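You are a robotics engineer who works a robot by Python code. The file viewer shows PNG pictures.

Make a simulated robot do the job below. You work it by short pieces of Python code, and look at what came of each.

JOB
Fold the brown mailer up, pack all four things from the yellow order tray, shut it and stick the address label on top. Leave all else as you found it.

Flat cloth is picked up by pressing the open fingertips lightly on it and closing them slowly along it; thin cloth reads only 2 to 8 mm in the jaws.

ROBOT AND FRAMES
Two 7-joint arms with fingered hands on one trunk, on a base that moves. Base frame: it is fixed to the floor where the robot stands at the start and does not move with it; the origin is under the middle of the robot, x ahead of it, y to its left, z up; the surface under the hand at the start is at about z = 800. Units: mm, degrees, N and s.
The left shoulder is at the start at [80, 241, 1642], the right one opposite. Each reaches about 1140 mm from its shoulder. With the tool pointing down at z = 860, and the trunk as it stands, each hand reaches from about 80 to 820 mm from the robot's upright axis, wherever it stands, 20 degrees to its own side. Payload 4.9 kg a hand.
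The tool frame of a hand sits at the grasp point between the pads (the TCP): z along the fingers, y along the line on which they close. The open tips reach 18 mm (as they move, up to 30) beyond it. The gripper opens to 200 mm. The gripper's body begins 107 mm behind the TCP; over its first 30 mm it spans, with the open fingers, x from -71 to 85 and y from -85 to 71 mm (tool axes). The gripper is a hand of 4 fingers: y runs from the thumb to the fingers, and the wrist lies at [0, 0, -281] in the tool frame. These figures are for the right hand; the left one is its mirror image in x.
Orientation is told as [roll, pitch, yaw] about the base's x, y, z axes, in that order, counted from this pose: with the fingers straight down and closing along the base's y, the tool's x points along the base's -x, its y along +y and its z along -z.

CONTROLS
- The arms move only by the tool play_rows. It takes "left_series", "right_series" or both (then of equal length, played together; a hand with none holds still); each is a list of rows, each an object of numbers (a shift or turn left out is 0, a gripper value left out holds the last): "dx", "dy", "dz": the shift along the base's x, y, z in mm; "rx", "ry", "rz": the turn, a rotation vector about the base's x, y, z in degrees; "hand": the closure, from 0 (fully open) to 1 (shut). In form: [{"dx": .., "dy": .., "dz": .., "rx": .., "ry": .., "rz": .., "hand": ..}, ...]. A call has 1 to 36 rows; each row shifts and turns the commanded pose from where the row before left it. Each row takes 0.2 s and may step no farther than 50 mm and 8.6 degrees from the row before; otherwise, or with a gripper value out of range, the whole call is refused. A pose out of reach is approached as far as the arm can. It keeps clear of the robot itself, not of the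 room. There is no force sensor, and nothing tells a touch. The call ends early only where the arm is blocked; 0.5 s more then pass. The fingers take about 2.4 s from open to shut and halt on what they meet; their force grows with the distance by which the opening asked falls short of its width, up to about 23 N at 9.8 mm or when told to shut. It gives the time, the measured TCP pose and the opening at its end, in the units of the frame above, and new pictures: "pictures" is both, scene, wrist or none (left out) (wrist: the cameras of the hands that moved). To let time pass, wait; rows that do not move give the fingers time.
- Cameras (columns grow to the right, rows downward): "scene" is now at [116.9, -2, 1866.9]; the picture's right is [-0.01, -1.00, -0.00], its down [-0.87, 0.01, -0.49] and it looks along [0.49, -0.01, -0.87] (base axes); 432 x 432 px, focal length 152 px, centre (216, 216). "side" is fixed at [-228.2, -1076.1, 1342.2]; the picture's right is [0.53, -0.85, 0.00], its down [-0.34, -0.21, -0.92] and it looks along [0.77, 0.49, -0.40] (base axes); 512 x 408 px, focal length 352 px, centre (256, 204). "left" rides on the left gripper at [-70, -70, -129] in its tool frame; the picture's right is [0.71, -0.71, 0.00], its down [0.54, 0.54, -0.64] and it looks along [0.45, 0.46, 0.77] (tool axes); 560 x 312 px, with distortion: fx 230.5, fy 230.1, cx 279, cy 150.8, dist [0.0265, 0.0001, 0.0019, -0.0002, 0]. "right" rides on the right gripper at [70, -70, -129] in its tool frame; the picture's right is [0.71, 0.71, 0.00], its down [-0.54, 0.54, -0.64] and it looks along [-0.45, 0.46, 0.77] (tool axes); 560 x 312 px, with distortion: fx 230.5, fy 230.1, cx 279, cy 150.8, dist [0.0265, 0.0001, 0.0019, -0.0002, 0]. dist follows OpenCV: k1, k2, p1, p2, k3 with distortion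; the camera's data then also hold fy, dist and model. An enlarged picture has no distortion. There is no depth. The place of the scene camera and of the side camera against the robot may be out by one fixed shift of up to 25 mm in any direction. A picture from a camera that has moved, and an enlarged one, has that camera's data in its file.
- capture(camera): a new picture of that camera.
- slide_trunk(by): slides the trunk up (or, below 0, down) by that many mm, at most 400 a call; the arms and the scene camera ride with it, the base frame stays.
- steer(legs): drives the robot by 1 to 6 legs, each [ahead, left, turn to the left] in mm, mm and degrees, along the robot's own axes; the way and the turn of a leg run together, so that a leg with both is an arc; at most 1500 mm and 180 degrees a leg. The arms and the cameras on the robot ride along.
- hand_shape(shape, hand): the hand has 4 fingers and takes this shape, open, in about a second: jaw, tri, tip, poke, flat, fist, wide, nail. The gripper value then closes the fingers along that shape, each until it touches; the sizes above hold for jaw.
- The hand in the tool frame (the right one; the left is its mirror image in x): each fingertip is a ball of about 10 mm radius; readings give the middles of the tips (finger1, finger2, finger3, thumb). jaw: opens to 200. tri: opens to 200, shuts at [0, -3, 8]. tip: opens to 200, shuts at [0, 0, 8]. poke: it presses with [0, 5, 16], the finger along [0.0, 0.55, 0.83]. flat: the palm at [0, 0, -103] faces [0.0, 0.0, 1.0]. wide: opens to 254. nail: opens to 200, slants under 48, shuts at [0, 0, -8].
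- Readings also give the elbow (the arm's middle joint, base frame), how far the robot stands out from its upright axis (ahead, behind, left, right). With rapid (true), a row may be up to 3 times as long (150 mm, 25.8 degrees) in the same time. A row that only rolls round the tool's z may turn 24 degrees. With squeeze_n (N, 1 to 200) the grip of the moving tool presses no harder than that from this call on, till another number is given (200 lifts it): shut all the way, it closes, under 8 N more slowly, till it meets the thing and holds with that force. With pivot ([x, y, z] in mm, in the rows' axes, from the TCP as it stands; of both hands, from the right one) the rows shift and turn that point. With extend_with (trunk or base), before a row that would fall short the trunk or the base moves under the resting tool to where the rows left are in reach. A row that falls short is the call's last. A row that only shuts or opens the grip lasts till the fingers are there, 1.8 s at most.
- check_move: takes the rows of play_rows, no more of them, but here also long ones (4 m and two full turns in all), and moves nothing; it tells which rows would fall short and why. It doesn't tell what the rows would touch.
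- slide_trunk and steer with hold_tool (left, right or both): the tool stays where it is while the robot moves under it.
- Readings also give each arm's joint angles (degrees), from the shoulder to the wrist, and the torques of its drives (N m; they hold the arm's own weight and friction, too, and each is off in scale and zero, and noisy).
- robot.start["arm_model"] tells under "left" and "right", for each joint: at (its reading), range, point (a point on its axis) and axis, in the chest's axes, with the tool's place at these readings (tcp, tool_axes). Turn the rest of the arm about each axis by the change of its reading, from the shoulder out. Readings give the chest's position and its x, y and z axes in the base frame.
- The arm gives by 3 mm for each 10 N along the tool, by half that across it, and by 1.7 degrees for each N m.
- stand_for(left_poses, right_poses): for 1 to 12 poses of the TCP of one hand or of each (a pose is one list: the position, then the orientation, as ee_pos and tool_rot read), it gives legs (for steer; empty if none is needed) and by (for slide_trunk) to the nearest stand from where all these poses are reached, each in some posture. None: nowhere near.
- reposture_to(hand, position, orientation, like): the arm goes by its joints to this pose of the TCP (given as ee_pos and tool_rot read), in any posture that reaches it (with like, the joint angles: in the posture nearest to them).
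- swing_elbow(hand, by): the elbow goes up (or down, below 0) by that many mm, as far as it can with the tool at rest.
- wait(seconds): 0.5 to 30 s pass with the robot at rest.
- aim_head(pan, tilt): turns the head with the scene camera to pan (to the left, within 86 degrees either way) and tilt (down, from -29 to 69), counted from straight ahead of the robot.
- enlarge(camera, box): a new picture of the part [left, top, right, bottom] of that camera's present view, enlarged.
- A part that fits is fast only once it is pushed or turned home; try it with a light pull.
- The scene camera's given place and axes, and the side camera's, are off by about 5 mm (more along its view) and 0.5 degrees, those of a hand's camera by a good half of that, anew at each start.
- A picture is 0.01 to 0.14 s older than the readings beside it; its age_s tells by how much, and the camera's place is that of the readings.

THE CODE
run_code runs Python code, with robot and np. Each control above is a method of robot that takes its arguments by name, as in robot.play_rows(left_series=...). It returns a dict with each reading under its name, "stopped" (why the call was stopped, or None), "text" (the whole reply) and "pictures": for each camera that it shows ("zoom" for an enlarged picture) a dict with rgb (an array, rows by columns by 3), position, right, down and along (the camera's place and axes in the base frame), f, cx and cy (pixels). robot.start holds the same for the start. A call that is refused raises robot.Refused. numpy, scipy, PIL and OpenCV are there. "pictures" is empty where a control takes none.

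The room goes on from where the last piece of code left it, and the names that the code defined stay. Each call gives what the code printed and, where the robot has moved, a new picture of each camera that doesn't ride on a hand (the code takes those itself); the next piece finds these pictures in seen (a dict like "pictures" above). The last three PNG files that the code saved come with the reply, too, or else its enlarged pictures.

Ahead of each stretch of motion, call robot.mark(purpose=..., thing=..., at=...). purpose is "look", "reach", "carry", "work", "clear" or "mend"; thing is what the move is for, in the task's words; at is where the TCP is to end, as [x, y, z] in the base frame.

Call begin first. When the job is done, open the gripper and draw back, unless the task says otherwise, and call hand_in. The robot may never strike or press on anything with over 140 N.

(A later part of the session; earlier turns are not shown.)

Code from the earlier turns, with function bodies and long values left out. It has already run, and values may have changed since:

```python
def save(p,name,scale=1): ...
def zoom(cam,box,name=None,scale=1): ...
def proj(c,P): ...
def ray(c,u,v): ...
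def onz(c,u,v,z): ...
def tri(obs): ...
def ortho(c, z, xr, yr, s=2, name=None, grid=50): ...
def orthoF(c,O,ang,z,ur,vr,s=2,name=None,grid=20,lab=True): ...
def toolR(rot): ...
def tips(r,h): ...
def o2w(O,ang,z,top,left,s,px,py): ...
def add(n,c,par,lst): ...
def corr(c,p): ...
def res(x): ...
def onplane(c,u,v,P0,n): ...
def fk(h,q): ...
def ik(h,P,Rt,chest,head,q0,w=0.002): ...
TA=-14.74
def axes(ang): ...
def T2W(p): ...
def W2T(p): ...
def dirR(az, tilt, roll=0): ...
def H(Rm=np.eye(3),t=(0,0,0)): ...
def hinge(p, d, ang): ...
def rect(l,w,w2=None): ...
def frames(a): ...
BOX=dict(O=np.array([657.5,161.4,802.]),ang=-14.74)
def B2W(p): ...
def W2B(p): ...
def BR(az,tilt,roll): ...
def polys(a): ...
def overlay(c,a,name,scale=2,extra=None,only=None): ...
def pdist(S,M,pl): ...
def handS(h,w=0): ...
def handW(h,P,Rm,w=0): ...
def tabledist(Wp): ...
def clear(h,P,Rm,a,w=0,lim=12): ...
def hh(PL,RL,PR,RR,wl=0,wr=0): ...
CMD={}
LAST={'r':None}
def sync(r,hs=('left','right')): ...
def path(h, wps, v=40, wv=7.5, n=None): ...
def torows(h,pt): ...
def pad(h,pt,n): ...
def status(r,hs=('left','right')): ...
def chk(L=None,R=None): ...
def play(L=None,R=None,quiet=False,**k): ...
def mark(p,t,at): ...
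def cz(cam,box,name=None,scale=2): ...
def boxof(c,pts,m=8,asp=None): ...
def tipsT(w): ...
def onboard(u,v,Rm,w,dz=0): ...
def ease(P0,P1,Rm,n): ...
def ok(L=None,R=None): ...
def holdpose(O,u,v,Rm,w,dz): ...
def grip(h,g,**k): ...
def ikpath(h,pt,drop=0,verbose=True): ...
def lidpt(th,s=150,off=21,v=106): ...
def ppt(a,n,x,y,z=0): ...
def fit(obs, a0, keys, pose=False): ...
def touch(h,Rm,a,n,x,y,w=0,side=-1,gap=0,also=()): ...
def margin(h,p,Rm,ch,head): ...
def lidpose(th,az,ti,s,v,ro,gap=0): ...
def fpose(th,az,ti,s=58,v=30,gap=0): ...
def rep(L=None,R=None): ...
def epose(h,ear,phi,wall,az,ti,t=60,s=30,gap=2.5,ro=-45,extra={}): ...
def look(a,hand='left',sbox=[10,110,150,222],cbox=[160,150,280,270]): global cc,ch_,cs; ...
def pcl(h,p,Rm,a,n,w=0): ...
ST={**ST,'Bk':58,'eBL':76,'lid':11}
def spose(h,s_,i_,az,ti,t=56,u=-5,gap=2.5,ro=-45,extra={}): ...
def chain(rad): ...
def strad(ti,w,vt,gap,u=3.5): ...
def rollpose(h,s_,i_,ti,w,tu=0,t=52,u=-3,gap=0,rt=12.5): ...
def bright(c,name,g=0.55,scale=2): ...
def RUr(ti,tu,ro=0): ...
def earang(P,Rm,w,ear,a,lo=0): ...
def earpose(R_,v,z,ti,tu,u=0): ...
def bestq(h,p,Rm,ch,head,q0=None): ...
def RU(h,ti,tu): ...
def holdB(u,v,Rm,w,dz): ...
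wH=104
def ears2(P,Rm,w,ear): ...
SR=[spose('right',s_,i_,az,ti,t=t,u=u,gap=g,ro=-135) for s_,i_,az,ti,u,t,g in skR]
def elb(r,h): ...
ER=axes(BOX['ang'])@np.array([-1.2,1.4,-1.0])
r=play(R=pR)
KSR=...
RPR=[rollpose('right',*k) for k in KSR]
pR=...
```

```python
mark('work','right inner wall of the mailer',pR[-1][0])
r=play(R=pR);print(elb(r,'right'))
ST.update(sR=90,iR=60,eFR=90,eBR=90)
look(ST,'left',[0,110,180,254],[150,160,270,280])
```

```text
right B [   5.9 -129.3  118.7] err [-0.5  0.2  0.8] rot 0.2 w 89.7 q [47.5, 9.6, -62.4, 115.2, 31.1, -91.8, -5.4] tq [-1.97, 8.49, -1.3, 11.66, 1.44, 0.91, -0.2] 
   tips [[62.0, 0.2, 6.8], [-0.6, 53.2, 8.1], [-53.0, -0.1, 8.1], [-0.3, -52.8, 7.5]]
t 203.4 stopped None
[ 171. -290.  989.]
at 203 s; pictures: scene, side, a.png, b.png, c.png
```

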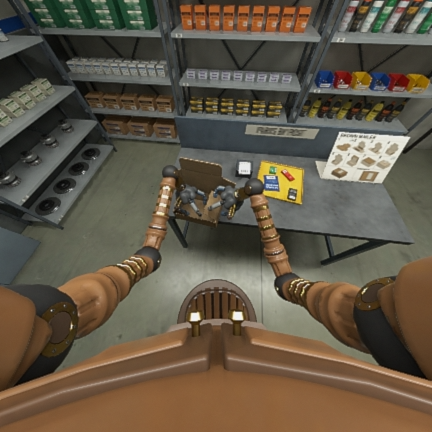

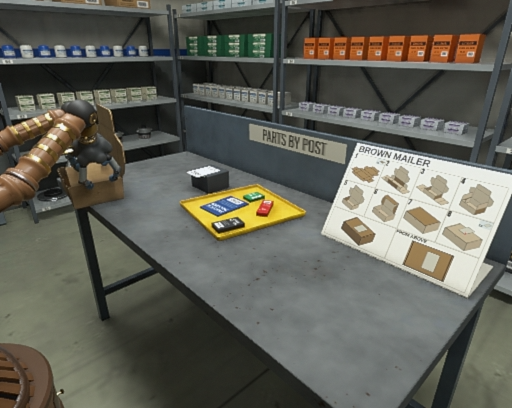

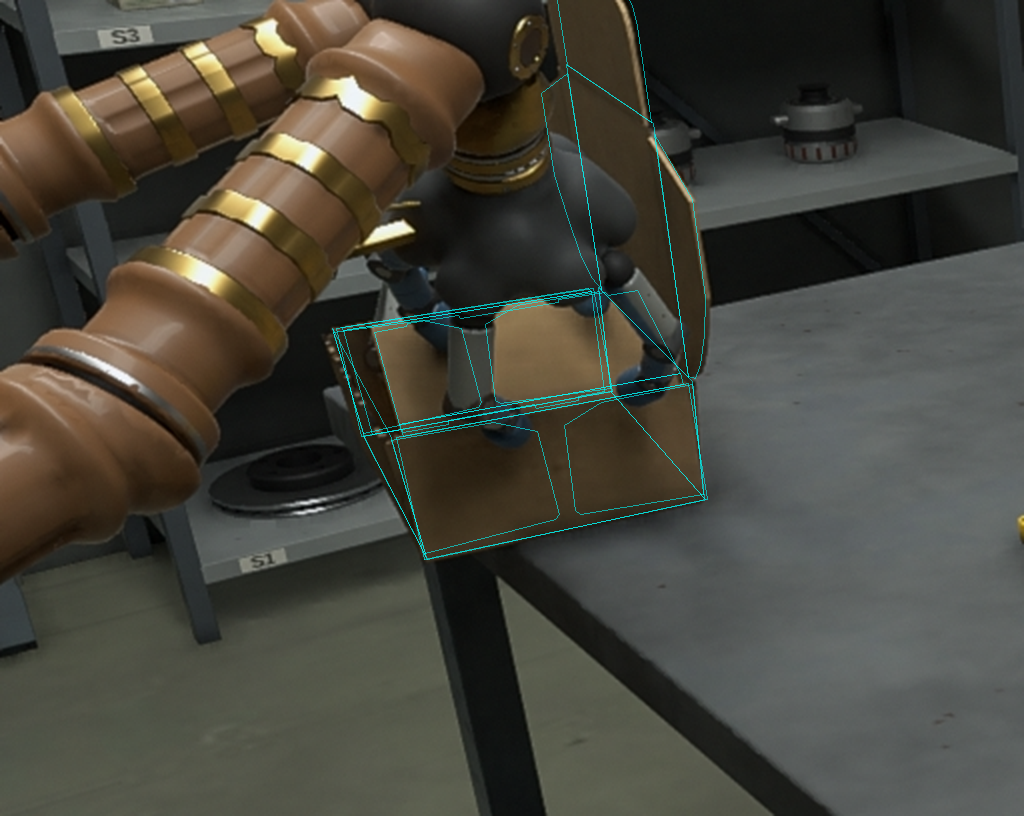

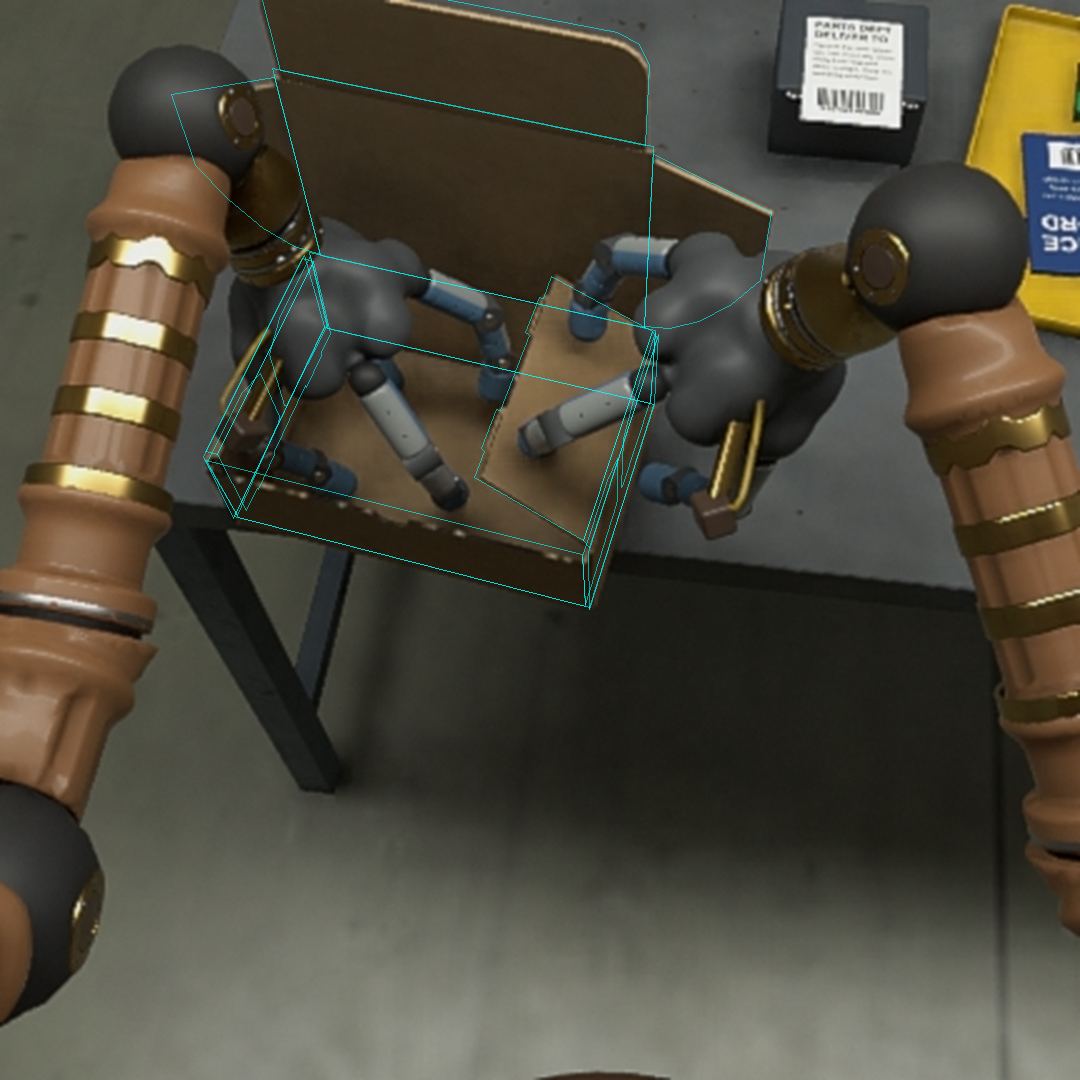

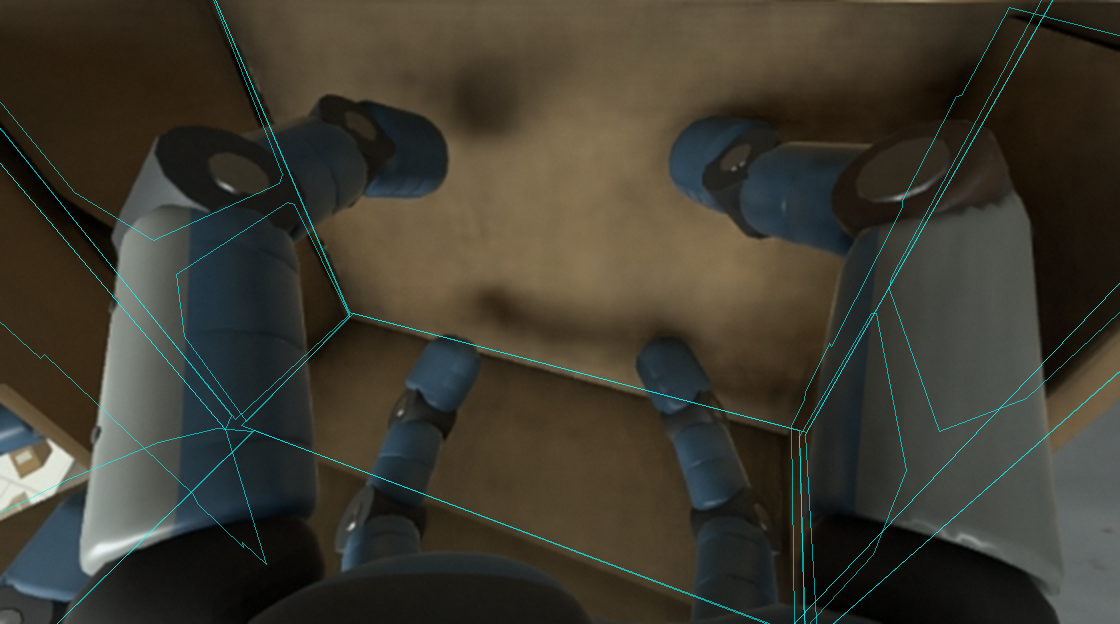

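```python
ER=axes(BOX['ang'])@np.array([-0.5,0.2,0.8])
p1=path('right',[(e[0]-ER,e[1],round(1-k[3]/254,3)) for k,e in zip(KSR[4:7],RPR[4:7])],v=11,wv=5)
c0=CMD['right'];CMD['right']=[p1[-1][0],p1[-1][1]]
Pf=B2W(np.array([-2,-127.5,46.]))
p2=path('right',[(e[0]-ER,e[1],None) for e in RPR[7:]]+[(Pf-ER,RPR[-1][1])],v=6,wv=5);CMD['right']=c0
ws=[88,80,72,64,57,49,40,28,28][:len(p2)];ws[-1]=28
p2=[(p[0],p[1],round(1-w/254,3)) for p,w in zip(p2,ws)]
for p in p2: print(W2B(p[0]).round(),round(254*(1-p[2])))
pR=p1+p2;print(len(pR),ok(R=pR))
mark('work','right inner wall of the mailer',Pf)
r=play(R=pR);r=grip('right',1.0,squeeze_n=22);print(W2B(tips(r,'right')).round(1))
ST.update(iR=180)
look(ST,'left',[0,110,180,254],[150,160,270,280])
```

```text
[   2. -112.   69.] 88
[   1. -112.   63.] 80
[   1. -112.   58.] 72
[  -0. -115.   53.] 64
[  -1. -118.   49.] 57
[  -1. -122.   45.] 49
[  -2. -128.   45.] 28
14 True
right B [  -3.7 -123.8   51.9] err [-2.2  3.9  6.7] rot 0.9 w 54.4 q [29.2, 21.7, -70.8, 104.6, 8.1, -103.0, 16.0] tq [2.43, 9.48, 1.05, 2.26, 0.1, -2.28, -0.12] 
   tips [[20.7, 6.7, -0.7], [4.2, 21.1, -0.9], [-21.6, -2.4, -0.4], [-0.4, -24.1, -0.2]]
t 206.7 stopped None
right B [  -3.6 -123.8   52. ] err [-2.1  3.9  6.8] rot 0.8 w 54.1 q [29.1, 21.7, -70.7, 104.6, 8.2, -103.0, 16.1] tq [3.03, 10.28, 1.28, 3.05, -0.19, -2.25, -0.08] 
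   tips [[20.7, 6.7, -0.7], [4.2, 21.1, -0.9], [-21.6, -1.8, -0.5], [-0.4, -24.1, -0.2]]
t 207.3 stopped None
[[ -13.5 -104.5   50.3]
 [   7.6 -105.9   56.2]
 [   9.9 -140.3   55.9]
 [ -19.7 -141.2   47.6]]
at 207 s; pictures: scene, side, a.png, b.png, c.png
```

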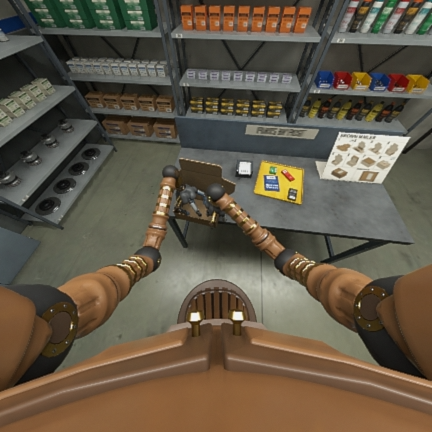

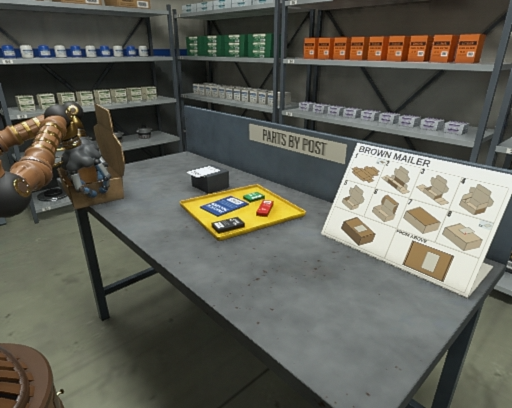

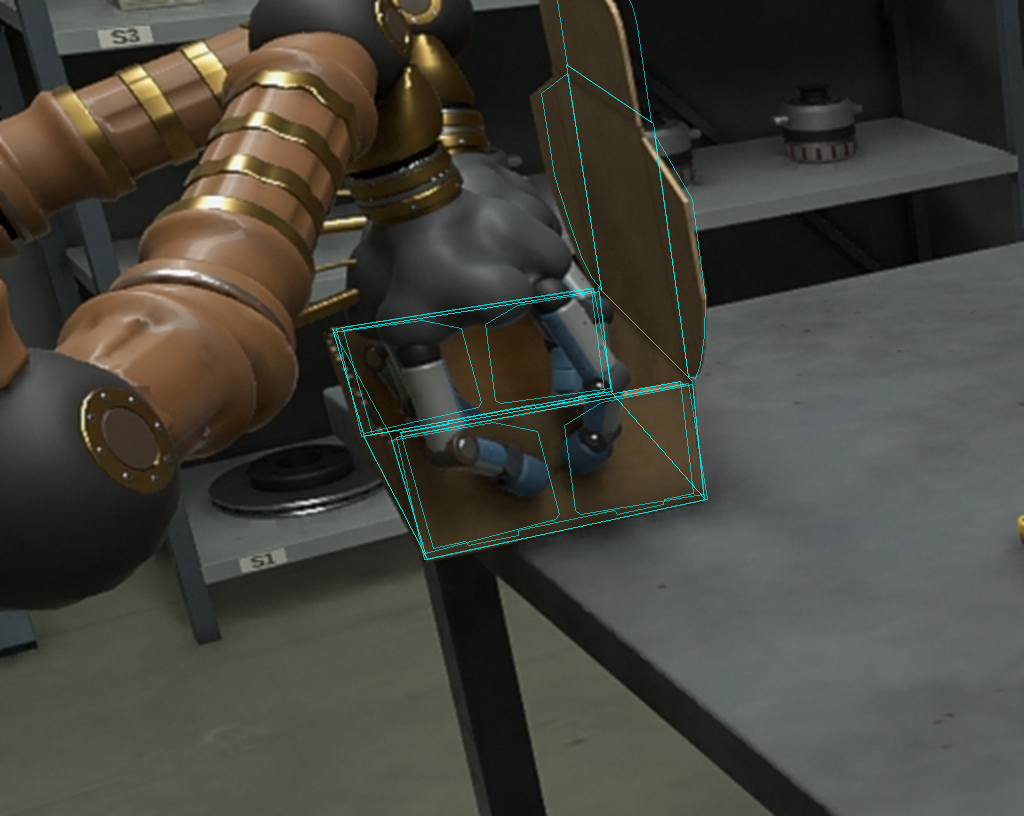

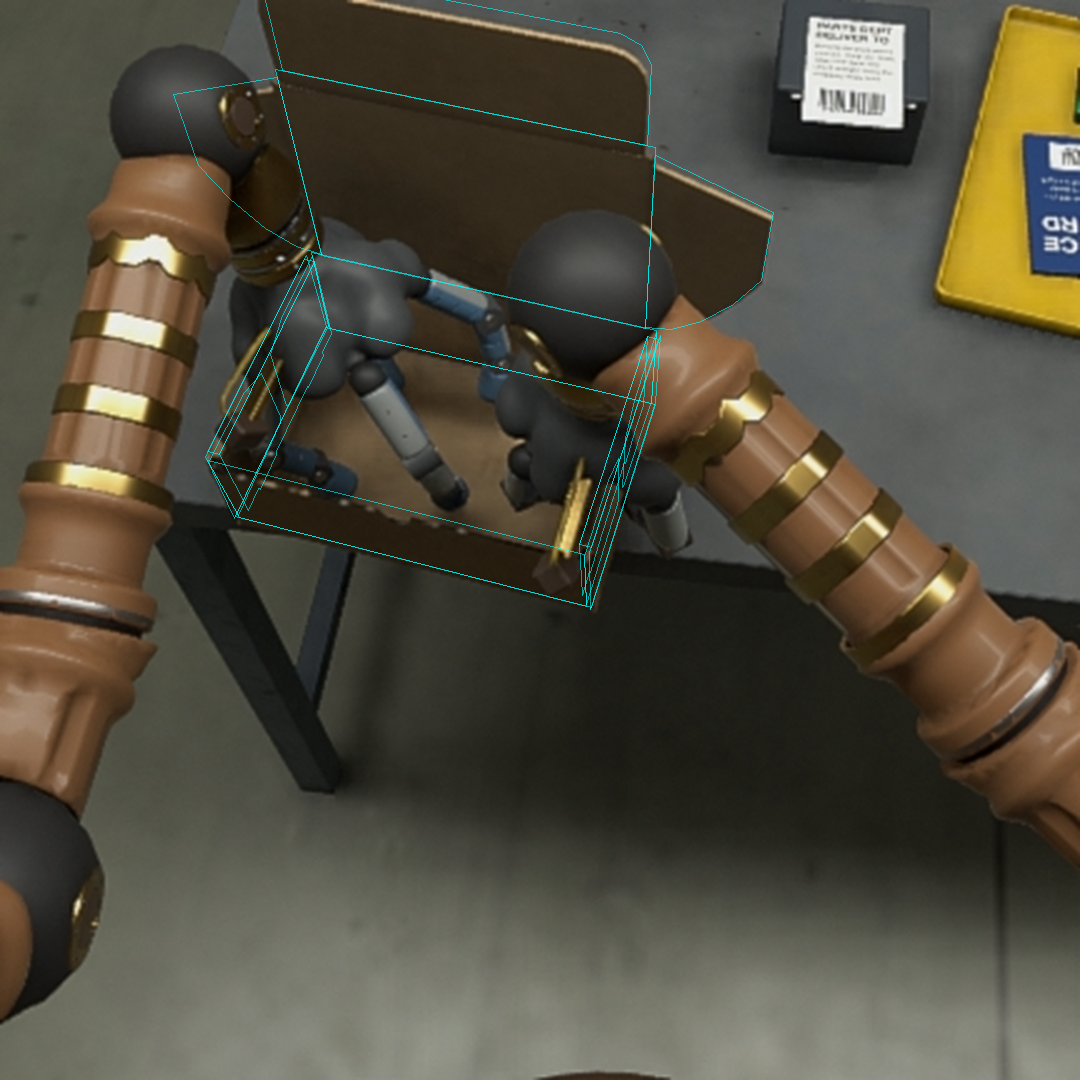

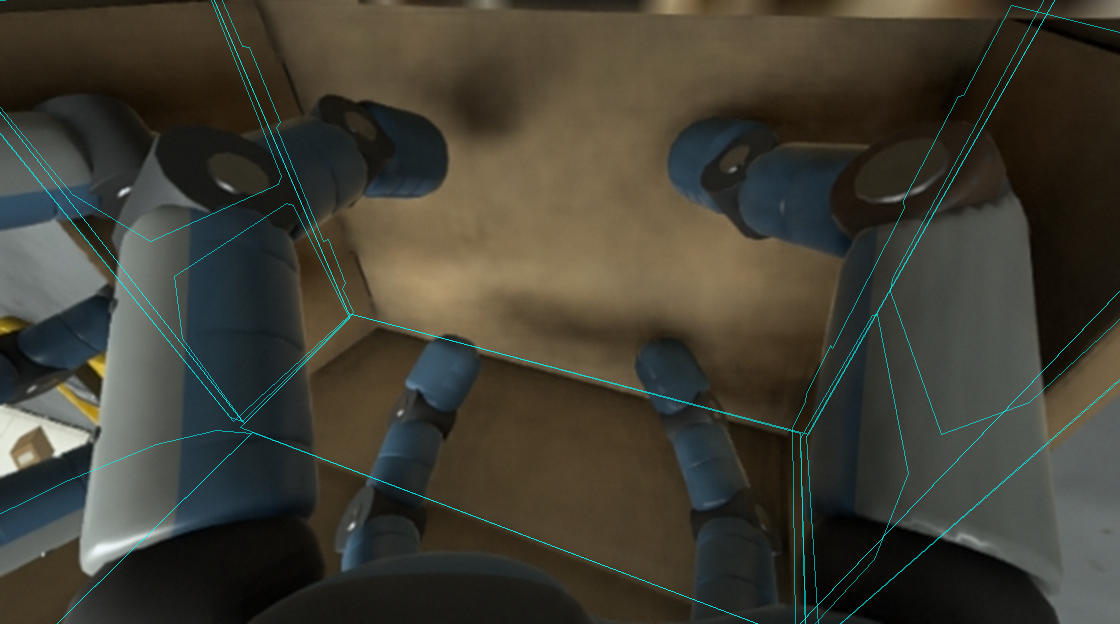

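```python
P,Rm=CMD['right'];pR=[(P+[0,0,3],Rm,None),(P+[0,0,6],Rm,None),(P+[0,0,8],Rm,None),(P+[0,0,8],Rm,None)]
mark('work','right inner wall of the mailer',pR[-1][0])
r=play(R=pR);print(W2B(tips(r,'right')).round(1))
c2=cz('left',[90,0,250,190]);bright(c2,'b.png')
c3=cz('right',[220,60,340,170]);bright(c3,'c.png')
```

```text
right B [  -3.8 -123.9   53. ] err [-2.3  3.8 -0.2] rot 0.6 w 53.7 q [28.6, 22.0, -70.4, 104.6, 8.4, -103.6, 16.3] tq [2.18, 17.03, 3.64, 11.66, -0.82, -1.3, -0.07] 
   tips [[19.2, 6.8, 0.2], [5.2, 19.6, -0.8], [-21.0, -2.0, -0.1], [0.2, -24.3, 1.2]]
t 208.2 stopped None
[[ -12.3 -105.5   50.7]
 [   5.8 -106.4   56.5]
 [   9.2 -140.2   56.4]
 [ -20.2 -140.9   47.3]]
at 208 s; pictures: scene, side, b.png, c.png
```

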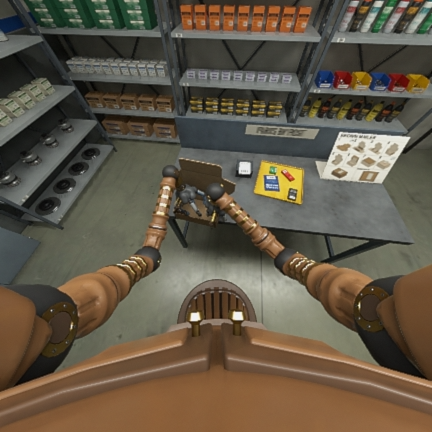

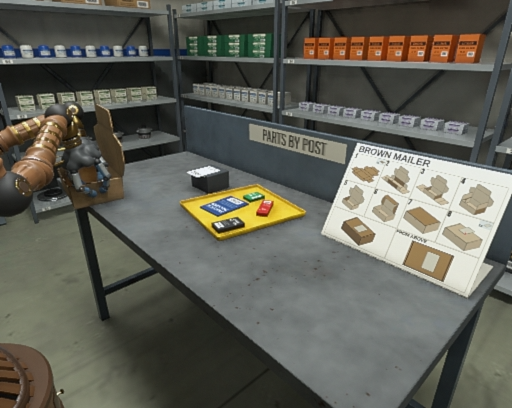

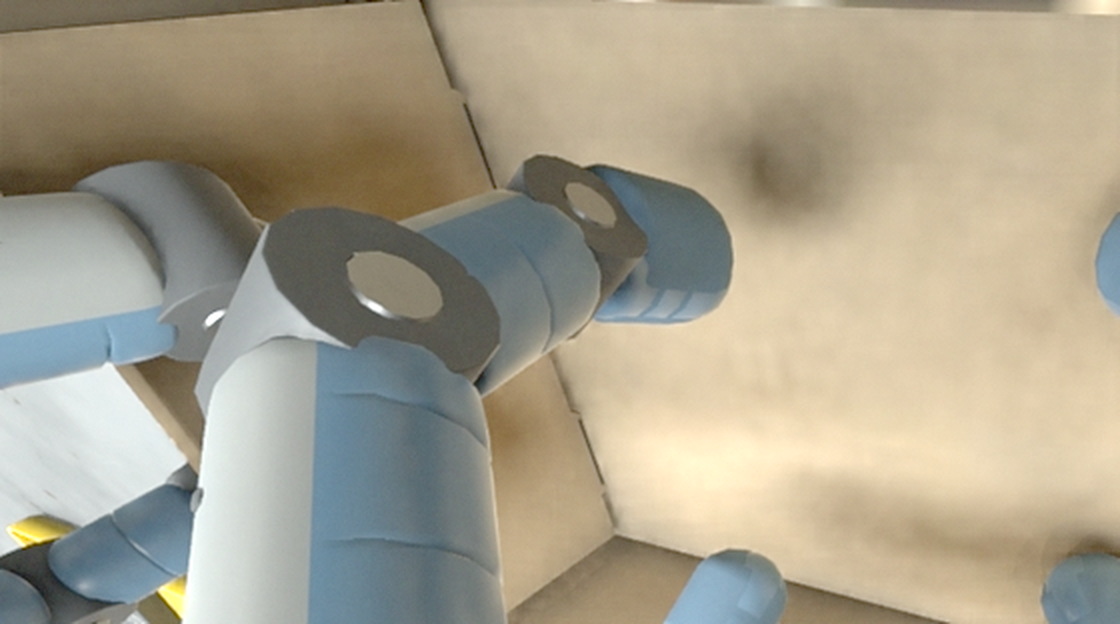

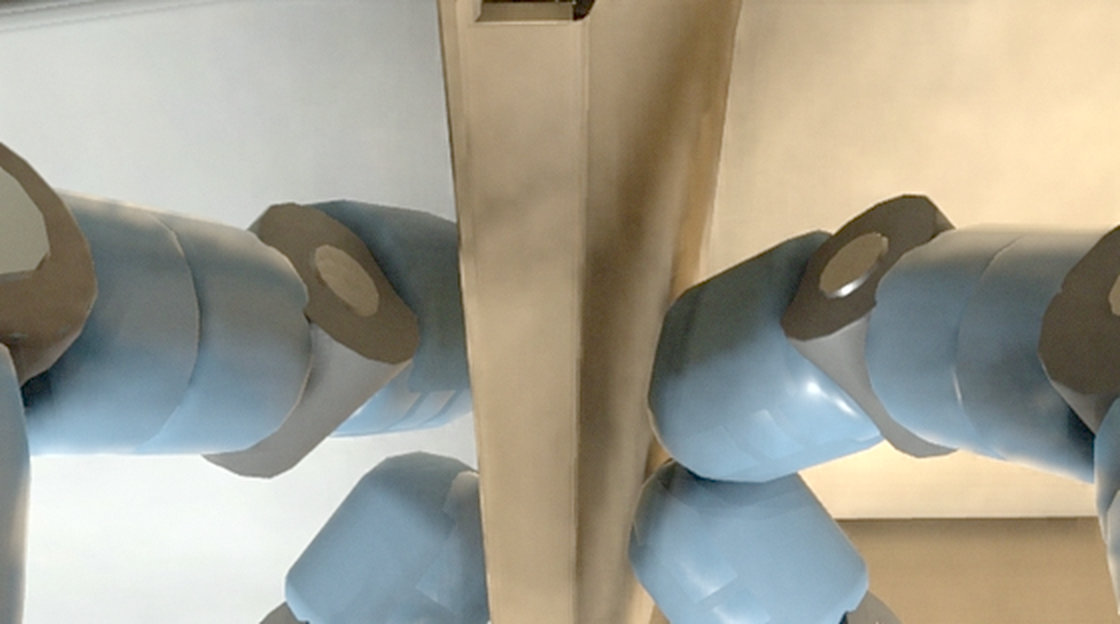

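```python
Rp=RU('right',0,8);Pf=B2W(np.array([0,-127,30.]))
print(clear('right',Pf,Rp,ST,60,lim=14),'|',clear('right',Pf,Rp,ST,28,lim=14),round(hh(*CMD['left'],Pf,Rp,wH,62)))
P,Rm=CMD['right'];hv=round(1-64/254,3);Pm=P+axes(BOX['ang'])@np.array([0,3,0])
mark('mend','right inner wall of the mailer',Pf)
pR=[(Pm,Rm,hv),(Pm,Rm,hv)];c0=CMD['right'];CMD['right']=[Pm,Rm];pR+=path('right',[(Pf+axes(BOX['ang'])@np.array([0,3,0])-ER,Rp)],n=4);CMD['right']=c0
print(ok(R=pR))
r=play(R=pR);print(W2B(tips(r,'right')).round(1))
c2=cz('left',[90,0,250,190]);bright(c2,'b.png')
```

```text
base/tip:8 sR/tip:13 iR/tip:13 table/0:11 | base/tip:10 eBR/tip:4 eBR/fing:14 eFR/tip:4 eFR/fing:14 sR/tip:1 sR/fing:11 iR/tip:1 iR/fing:11 table/0:13 27
True
right B [  -2.3 -123.8   29.9] err [-2.8  0.4  0.7] rot 0.5 w 65.1 q [25.4, 24.0, -66.0, 98.5, 16.0, -103.5, 15.7] tq [0.54, 18.19, 3.55, 11.12, -0.3, 0.0, -0.2] 
   tips [[44.8, -1.4, 9.4], [0.9, 41.7, 8.1], [-41.5, 0.1, 7.4], [0.2, -42.1, 8.1]]
t 209.9 stopped None
[[ -33.5  -93.2   16.4]
 [  27.3  -93.6   25.8]
 [  27.9 -153.    26.3]
 [ -30.8 -153.5   17.8]]
at 210 s; pictures: scene, side, b.png
```

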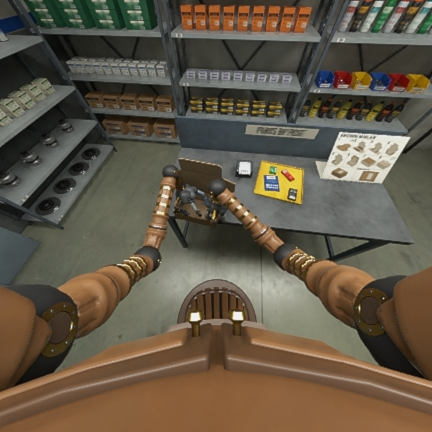

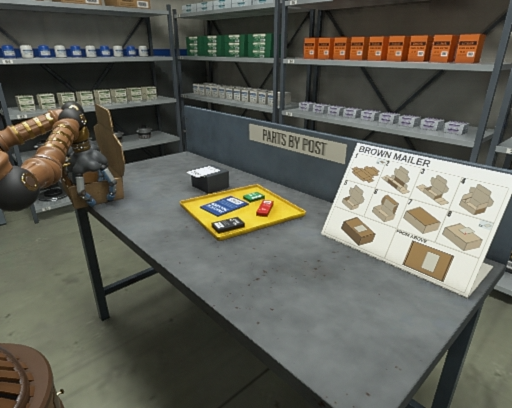

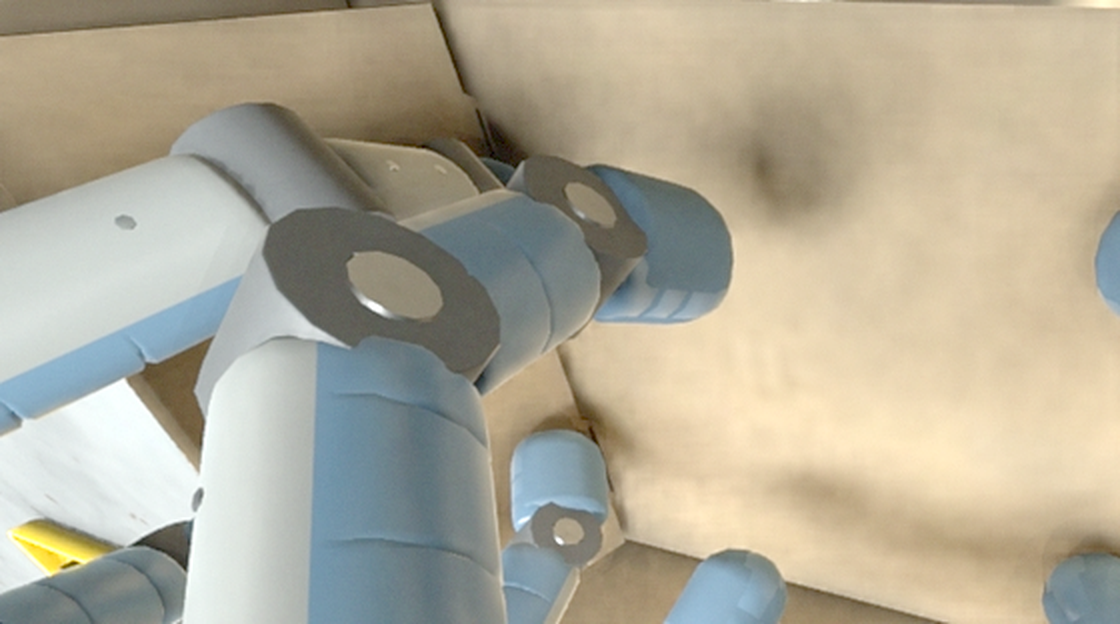

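```python
P,Rm=CMD['right'];dv=axes(BOX['ang'])@np.array([0.4,-1,0.3])
pR=[(P+dv*k,Rm,1.0) for k in(0,1,2,3,3.7,3.7)]
mark('work','right inner wall of the mailer',pR[-1][0])
r=play(R=pR,squeeze_n=200);r=robot.wait(seconds=0.8);LAST['r']=r;status(r);print(W2B(tips(r,'right')).round(1))
c2=cz('left',[90,0,250,190]);bright(c2,'b.png')
c3=cz('right',[220,60,340,170]);bright(c3,'c.png')
```

```text
right B [   1.  -128.2   28.7] err [-1.  -0.3 -1.6] rot 0.4 w 34.1 q [26.2, 23.8, -66.1, 98.6, 15.7, -103.5, 15.1] tq [-3.52, 19.81, 3.28, 14.98, 0.95, 1.5, -0.12] 
   tips [[20.5, 2.1, 0.2], [1.9, 19.1, -0.3], [-10.3, -2.3, 2.1], [0.3, -13.6, 3.0]]
t 212.6 stopped None
left B [-3.4 26.7 36.7] err [0.3 5.2 9.1] rot 1.9 w 102.9 q [15.9, 21.6, -25.0, 87.2, 30.3, -108.7, -46.7] tq [-0.26, 9.09, 0.69, 4.39, 0.24, 0.65, 0.35] 
   tips [[-62.3, -0.3, 8.1], [-0.4, 60.8, 9.3], [61.4, -0.1, 8.2], [-1.0, -60.4, 8.2]]
right B [   1.2 -128.2   28.6] err [-0.8 -0.3 -1.7] rot 0.4 w 33.9 q [26.2, 23.8, -66.1, 98.6, 15.8, -103.5, 15.0] tq [-3.48, 18.86, 3.14, 15.4, 0.9, 1.53, -0.11] 
   tips [[21.3, 0.1, -0.5], [0.1, 17.5, 0.8], [-10.3, -2.3, 2.1], [0.3, -13.6, 3.0]]
t 213.4 stopped None
[[ -13.8 -113.1   27.1]
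 [  13.5 -115.7   29.5]
 [   7.1 -137.1   27.3]
 [  -8.1 -137.6   24.3]]
at 213 s; pictures: scene, side, b.png, c.png
```

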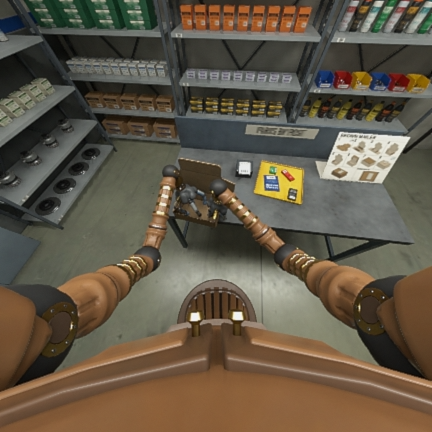

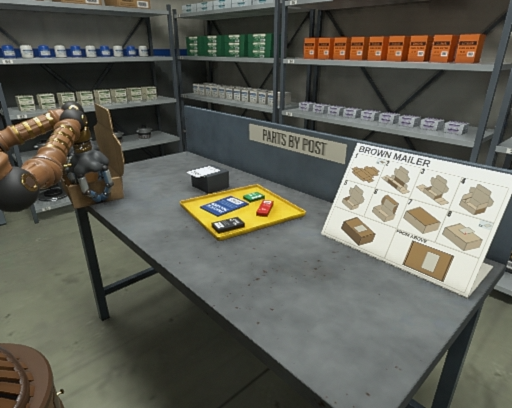

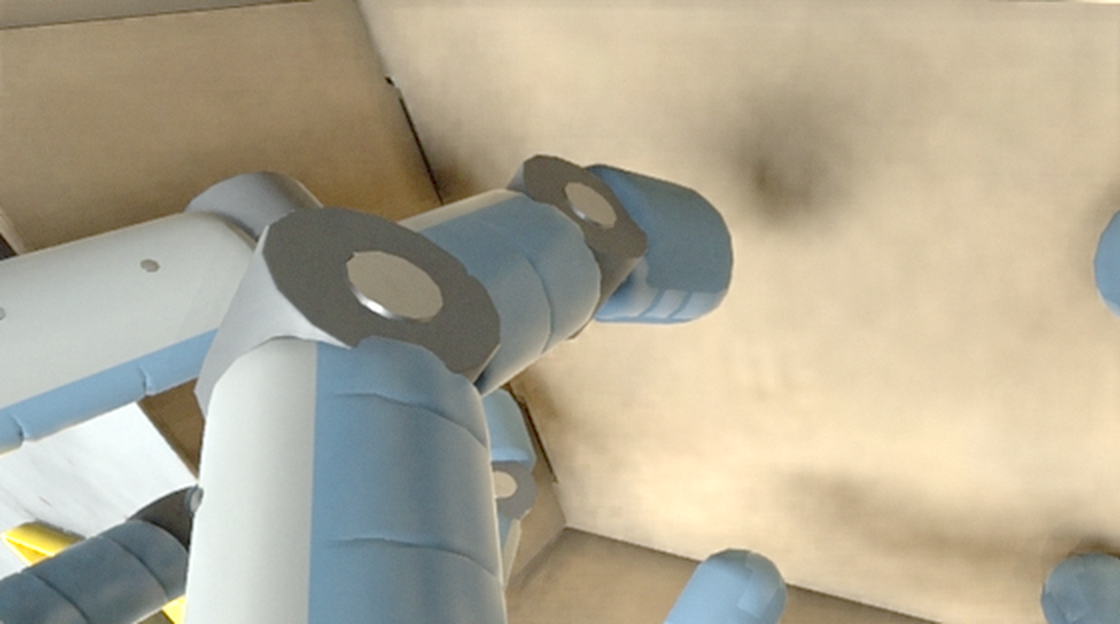

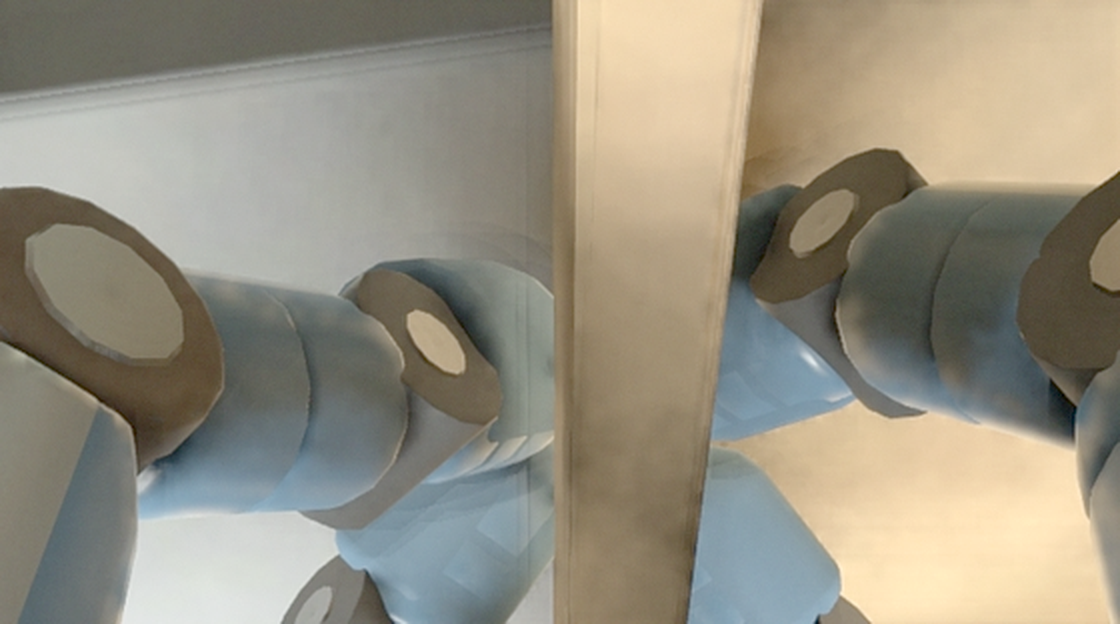

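```python
ct=cz('scene',[248,152,312,216]);overlay(ct,None,'a.png',2.5)
cst=cz('side',[175,160,315,250]);overlay(cst,None,'b.png',2.6)
cl=cz('scene',[228,152,264,188]);overlay(cl,None,'c.png',2)
print(ct['rgb'].shape,cst['rgb'].shape)
```

```text
(432, 432, 3) (408, 512, 3)
at 213 s; pictures: a.png, b.png, c.png
```

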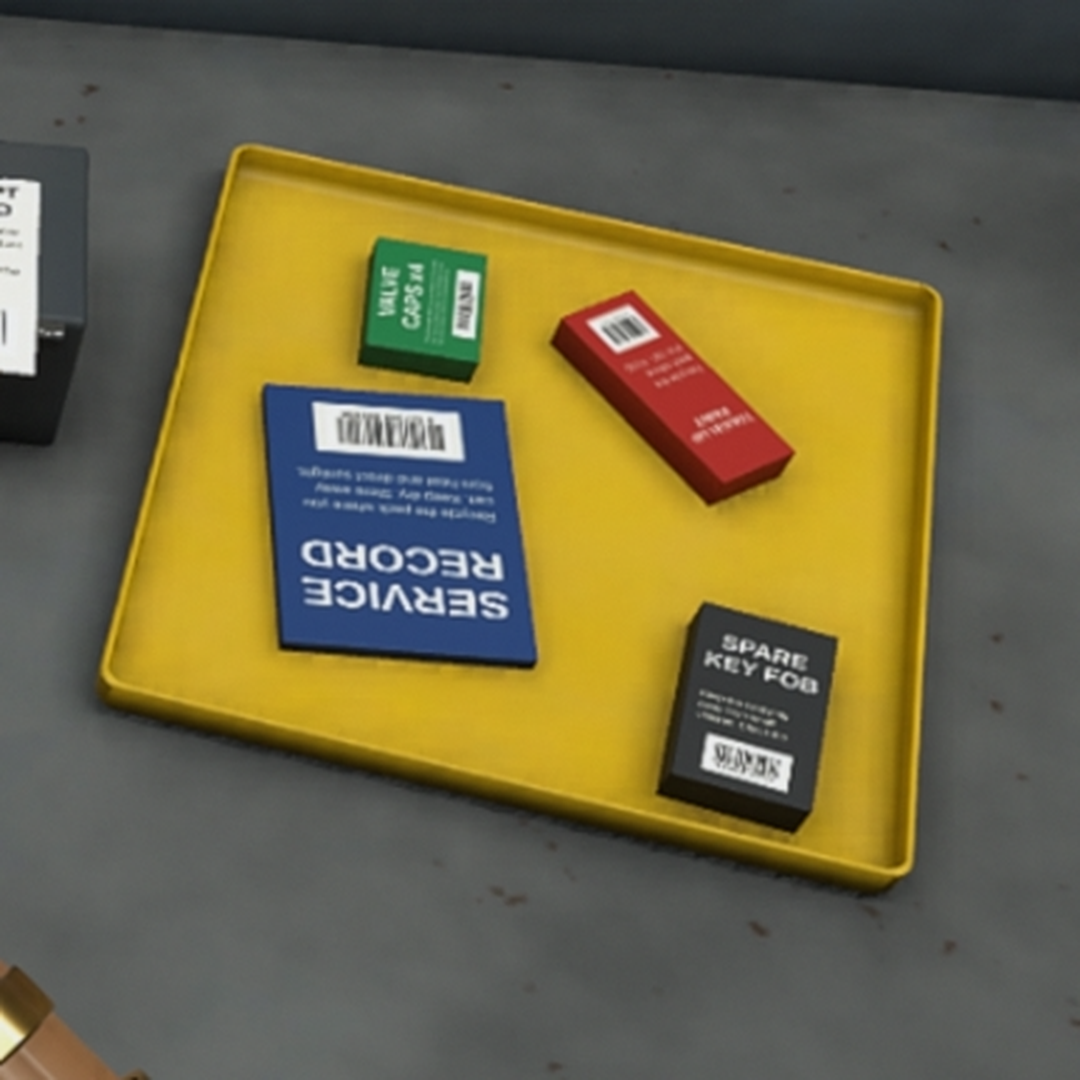

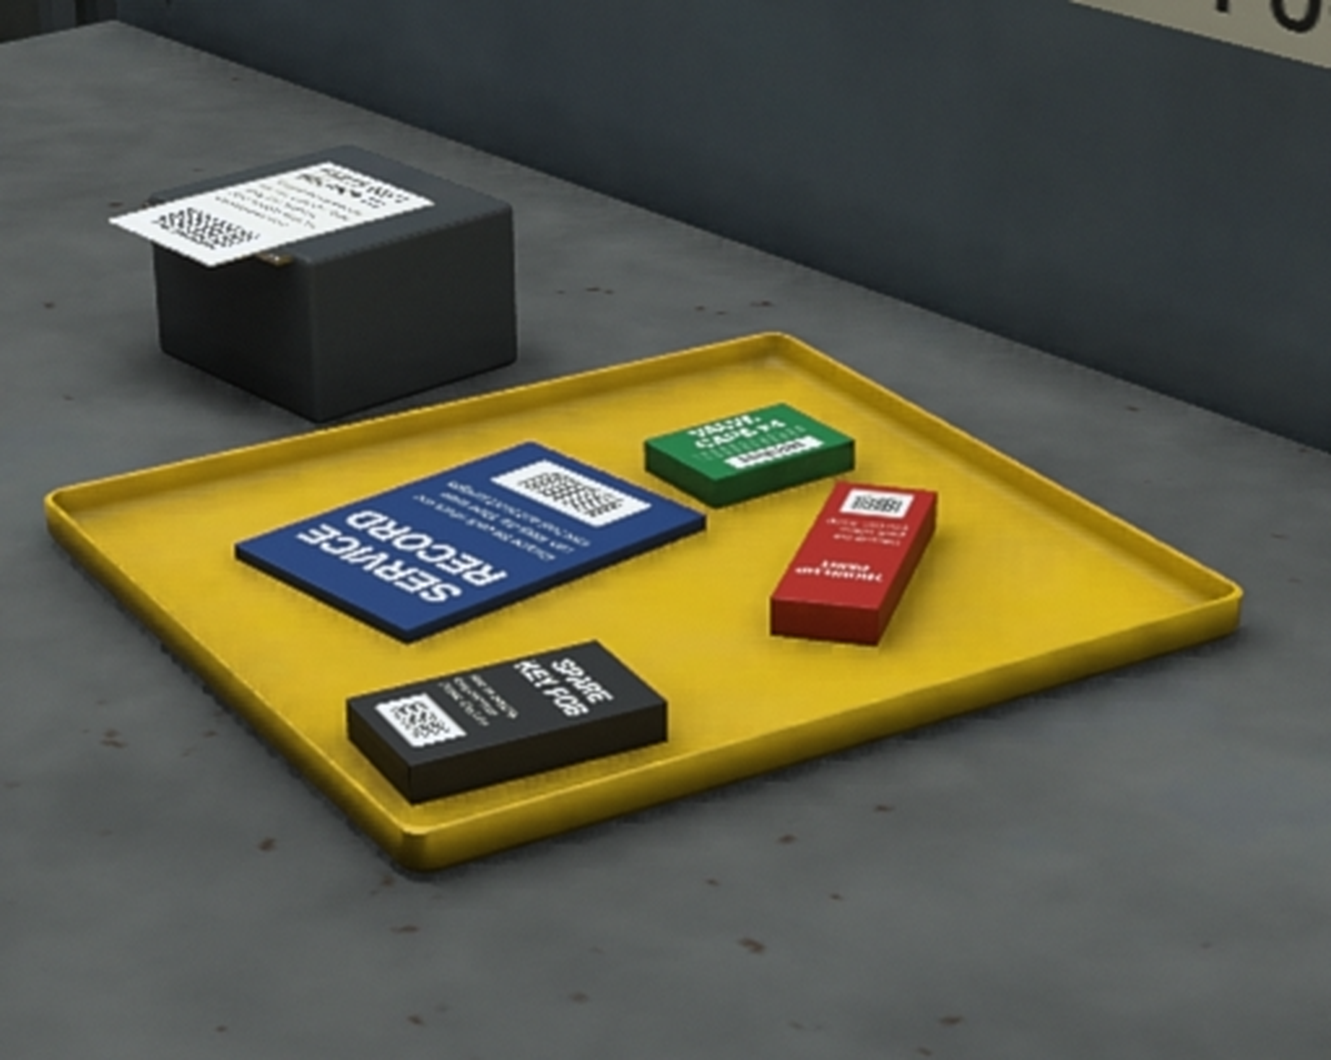

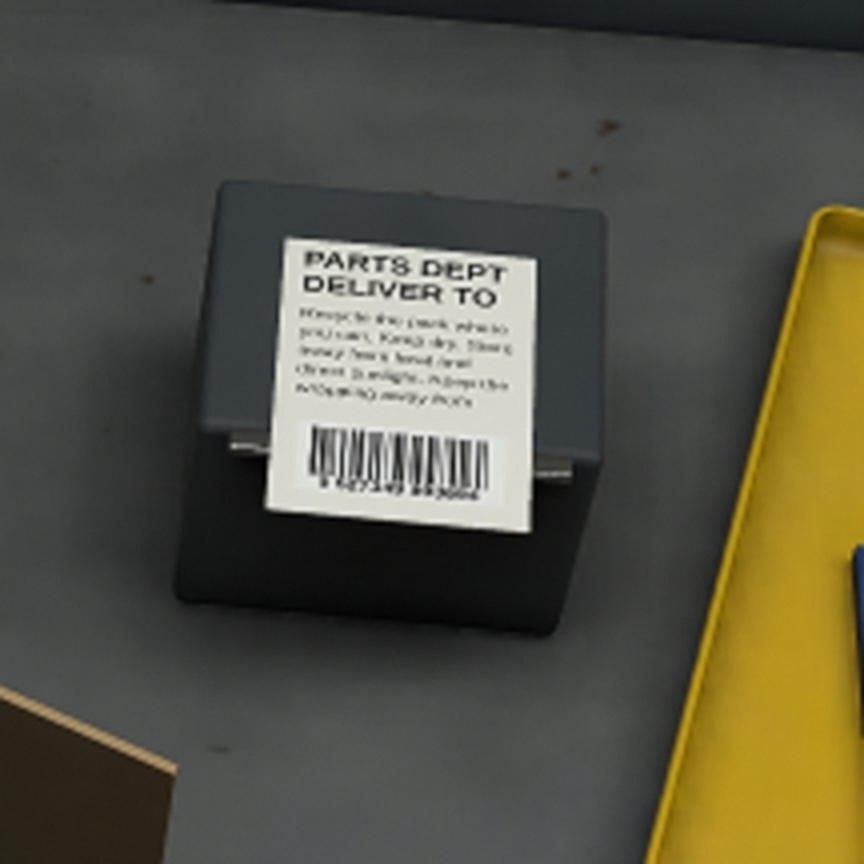

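```python
def tri2(c1,s1,p1,c2,s2,p2):
    o1,d1=ray(c1,p1[0]/s1,p1[1]/s1);o2,d2=ray(c2,p2[0]/s2,p2[1]/s2)
    t=np.linalg.lstsq(np.c_[d1,-d2],o2-o1,rcond=None)[0];a_,b_=o1+d1*t[0],o2+d2*t[1];return (a_+b_)/2,np.linalg.norm(a_-b_)
OBJ={'book':([(266,384),(503,401),(537,661),(282,643)],[(531,443),(706,515),(408,634),(236,546)]),
'green':([(378,238),(487,254),(478,364),(366,346)],[(786,404),(855,440),(716,481),(644,443)]),
'red':([(565,317),(632,291),(794,452),(724,483)],[(838,482),(938,490),(880,609),(771,598)]),
'black':([(704,603),(838,636),(810,811),(671,774)],[(596,642),(667,702),(411,766),(347,700)]),
'tray':([(236,146),(940,287),(908,875),(103,682)],[(780,333),(1243,593),(410,838),(45,497)]),
'label':([(285,239),(537,258),(530,533),(266,509)],[(329,163),(434,203),(211,266),(109,219)])}
TH={}
for n,(a1,a2) in OBJ.items():
    X=[tri2(*( (cl,2) if n=='label' else (ct,2.5)),p,cst,2.6,q) for p,q in zip(a1,a2)];W=np.array([x[0] for x in X]);Tq=W2T(W)
    L=(Tq[0]+Tq[1]-Tq[2]-Tq[3])/2;Wd=(Tq[0]+Tq[3]-Tq[1]-Tq[2])/2
    TH[n]=dict(c=Tq.mean(0),L=np.linalg.norm(L[:2]),W=np.linalg.norm(Wd[:2]),a=np.degrees(np.arctan2(L[1],L[0])),corners=Tq)
    print(n,'T',Tq.mean(0).round(1),'LxW',round(TH[n]['L'],1),round(TH[n]['W'],1),'ang',round(TH[n]['a'],1),round(np.degrees(np.arctan2(Wd[1],Wd[0]))-90,1),'z',Tq[:,2].round(1),'miss',np.round([x[1] for x in X],1))
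print(TH['tray']['corners'].round())
def vert(top,px):
    o,d=ray(cst,px[0]/2.6,px[1]/2.6);W=T2W(top);W[2]=top[2];t=np.dot(W[:2]-o[:2],d[:2])/np.dot(d[:2],d[:2]);return (o+d*t)[2]
for n,pt,pb in[('book',(408,634),(408,643)),('green',(716,481),(716,507)),('red',(880,609),(878,644)),('black',(411,766),(412,803)),('tray',(410,838),(414,872))]:
    c=TH[n]['corners'][2];print(n,'height',round(vert(c,pt)-vert(c,pb),1),'bottom',round(vert(c,pb),1))
for p,q in[((601,464),(312,263)),((606,213),(513,206)),((202,430),(152,196))]: print('disp',W2T(tri2(cl,2,p,cst,2.6,q)[0]).round(1))
```

```text
book T [ 184.4 -488.9  809.6] LxW 145.9 103.5 ang 1.2 1.2 z [809.8 810.4 809.  809.2] miss [0.6 0.1 0.8 0.7]
green T [ 311.  -507.3  816.5] LxW 69.4 48.6 ang -7.0 -7.0 z [816.3 817.4 816.2 816.1] miss [0.5 0.9 0.4 0.3]
red T [ 268.7 -611.5  819.5] LxW 108.2 39.0 ang 33.2 34.8 z [820.  819.5 818.9 819.5] miss [0.8 0.9 0.4 0.1]
black T [  92.4 -623.8  819.2] LxW 93.3 53.3 ang -14.0 -13.5 z [819.1 819.8 819.1 819. ] miss [0.2 1.2 0.3 0.6]
tray T [ 209.1 -548.9  816.9] LxW 334.5 315.3 ang -10.6 -11.0 z [815.8 818.5 817.3 816.1] miss [1.  2.2 1.9 0.5]
label T [ 240.4 -285.3  874.4] LxW 113.9 76.1 ang -0.0 -0.2 z [874.5 875.  873.8 874.5] miss [0.1 0.7 0.5 0.5]
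[[ 404. -425.  816.]
 [ 343. -735.  818.]
 [  15. -673.  817.]
 [  75. -363.  816.]]
book height 3.6 bottom 805.2
green height 11.0 bottom 805.4
red height 13.8 bottom 805.3
black height 13.5 bottom 805.5
tray height 12.2 bottom 804.3
disp [ 217.5 -344.1  871.5]
disp [ 323.  -344.6  872.7]
disp [ 217.5 -227.2  871.6]
at 213 s; pictures: none, as the robot has not moved
```

```python
BOXcur=dict(BOX)
def TR(az,tilt,roll): return axes(TA)@dirR(az,tilt,roll)
def TP(u,v,z): p=T2W((u,v,0));p[2]=z;return p
def allposes():
    B=lambda *x:B2W(np.array(x,float))
    R_=[('book',TP(184,-489,822),TR(0,0,-45)),('green',TP(311,-507,822),TR(0,0,-52)),('red',TP(269,-611,822),TR(0,0,-12)),('black',TP(92,-624,822),TR(0,0,-59)),('lift',TP(200,-450,930),TR(0,0,-45)),
    ('over',B(0,0,125),BR(0,0,-45)),('place',B(0,0,22),BR(0,0,-45)),('tuck0',B(135,-20,305),BR(0,10,-45)),('tuck1',B(70,-20,205),BR(0,12,-45)),
    ('flap0',B(140,-175,165),BR(90,80,-45)),('flap1',B(85,-80,165),BR(90,80,-45)),('hold2',B(-20,-100,130),BR(90,45,-45)),('tpush',B(-95,-20,115),BR(0,70,-45)),('label',TP(190,-285,874),TR(10,80,-35)),('stick',B(-50,0,130),BR(0,62,-45))]
    L_=[('hold',B(0,-10,60),BR(-90,45,-135)),('flap0',B(140,175,165),BR(-90,80,-135)),('flap1',B(85,80,165),BR(-90,80,-135)),('lid0',B(115,30,225),BR(-90,20,-135)),('lid1',B(0,30,100),BR(-90,20,-135))]
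    return {'right':R_,'left':L_}
for box,st in[((15,-70,20),(-500,-260,12,1560)),((0,-70,15),(-500,-240,15,1560)),((0,-70,2),(-500,-300,5,1560)),((0,-70,2),(-540,-90,0,1560)),((0,-70,2),(-540,-90,0,1480))]:
    BOX['O']=TP(box[0],box[1],802);BOX['ang']=TA+box[2];ch=TP(st[0],st[1],st[3]);ap=allposes();print(box,st)
    for h in ap: print('  ',h,[(n,margin(h,P,Rm,ch,TA+st[2])) for n,P,Rm in ap[h]])
BOX.update(BOXcur)
```

```text
(15, -70, 20) (-500, -260, 12, 1560)
   right [('book', -35), ('green', 43), ('red', 44), ('black', 24), ('lift', 20), ('over', 9), ('place', 24), ('tuck0', 13), ('tuck1', 12), ('flap0', 6), ('flap1', 24), ('hold2', 37), ('tpush', 23), ('label', 53), ('stick', 32)]
   left [('hold', 29), ('flap0', 27), ('flap1', 34), ('lid0', 12), ('lid1', 17)]
(0, -70, 15) (-500, -240, 15, 1560)
   right [('book', -39), ('green', 45), ('red', 41), ('black', 29), ('lift', -34), ('over', 9), ('place', 23), ('tuck0', -1), ('tuck1', 10), ('flap0', 21), ('flap1', 37), ('hold2', 21), ('tpush', 23), ('label', 52), ('stick', 26)]
   left [('hold', 28), ('flap0', 12), ('flap1', 34), ('lid0', 12), ('lid1', 20)]
(0, -70, 2) (-500, -300, 5, 1560)
   right [('book', 36), ('green', 29), ('red', 34), ('black', 24), ('lift', 23), ('over', 19), ('place', 30), ('tuck0', 10), ('tuck1', 12), ('flap0', 29), ('flap1', 48), ('hold2', 36), ('tpush', 31), ('label', 60), ('stick', 15)]
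   left [('hold', 27), ('flap0', -14), ('flap1', 22), ('lid0', 1), ('lid1', 31)]
(0, -70, 2) (-540, -90, 0, 1560)
   right [('book', 42), ('green', -24), ('red', -18), ('black', -63), ('lift', 27), ('over', 15), ('place', 25), ('tuck0', 0), ('tuck1', 11), ('flap0', 22), ('flap1', 22), ('hold2', 30), ('tpush', 22), ('label', -4), ('stick', 27)]
   left [('hold', 31), ('flap0', 17), ('flap1', 35), ('lid0', 14), ('lid1', 25)]
(0, -70, 2) (-540, -90, 0, 1480)
   right [('book', 31), ('green', -1), ('red', 4), ('black', 26), ('lift', 22), ('over', -1), ('place', 13), ('tuck0', 15), ('tuck1', 1), ('flap0', 19), ('flap1', 37), ('hold2', 27), ('tpush', 15), ('label', 54), ('stick', 29)]
   left [('hold', 23), ('flap0', 33), ('flap1', 37), ('lid0', 2), ('lid1', 4)]
at 213 s; pictures: none, as the robot has not moved
```

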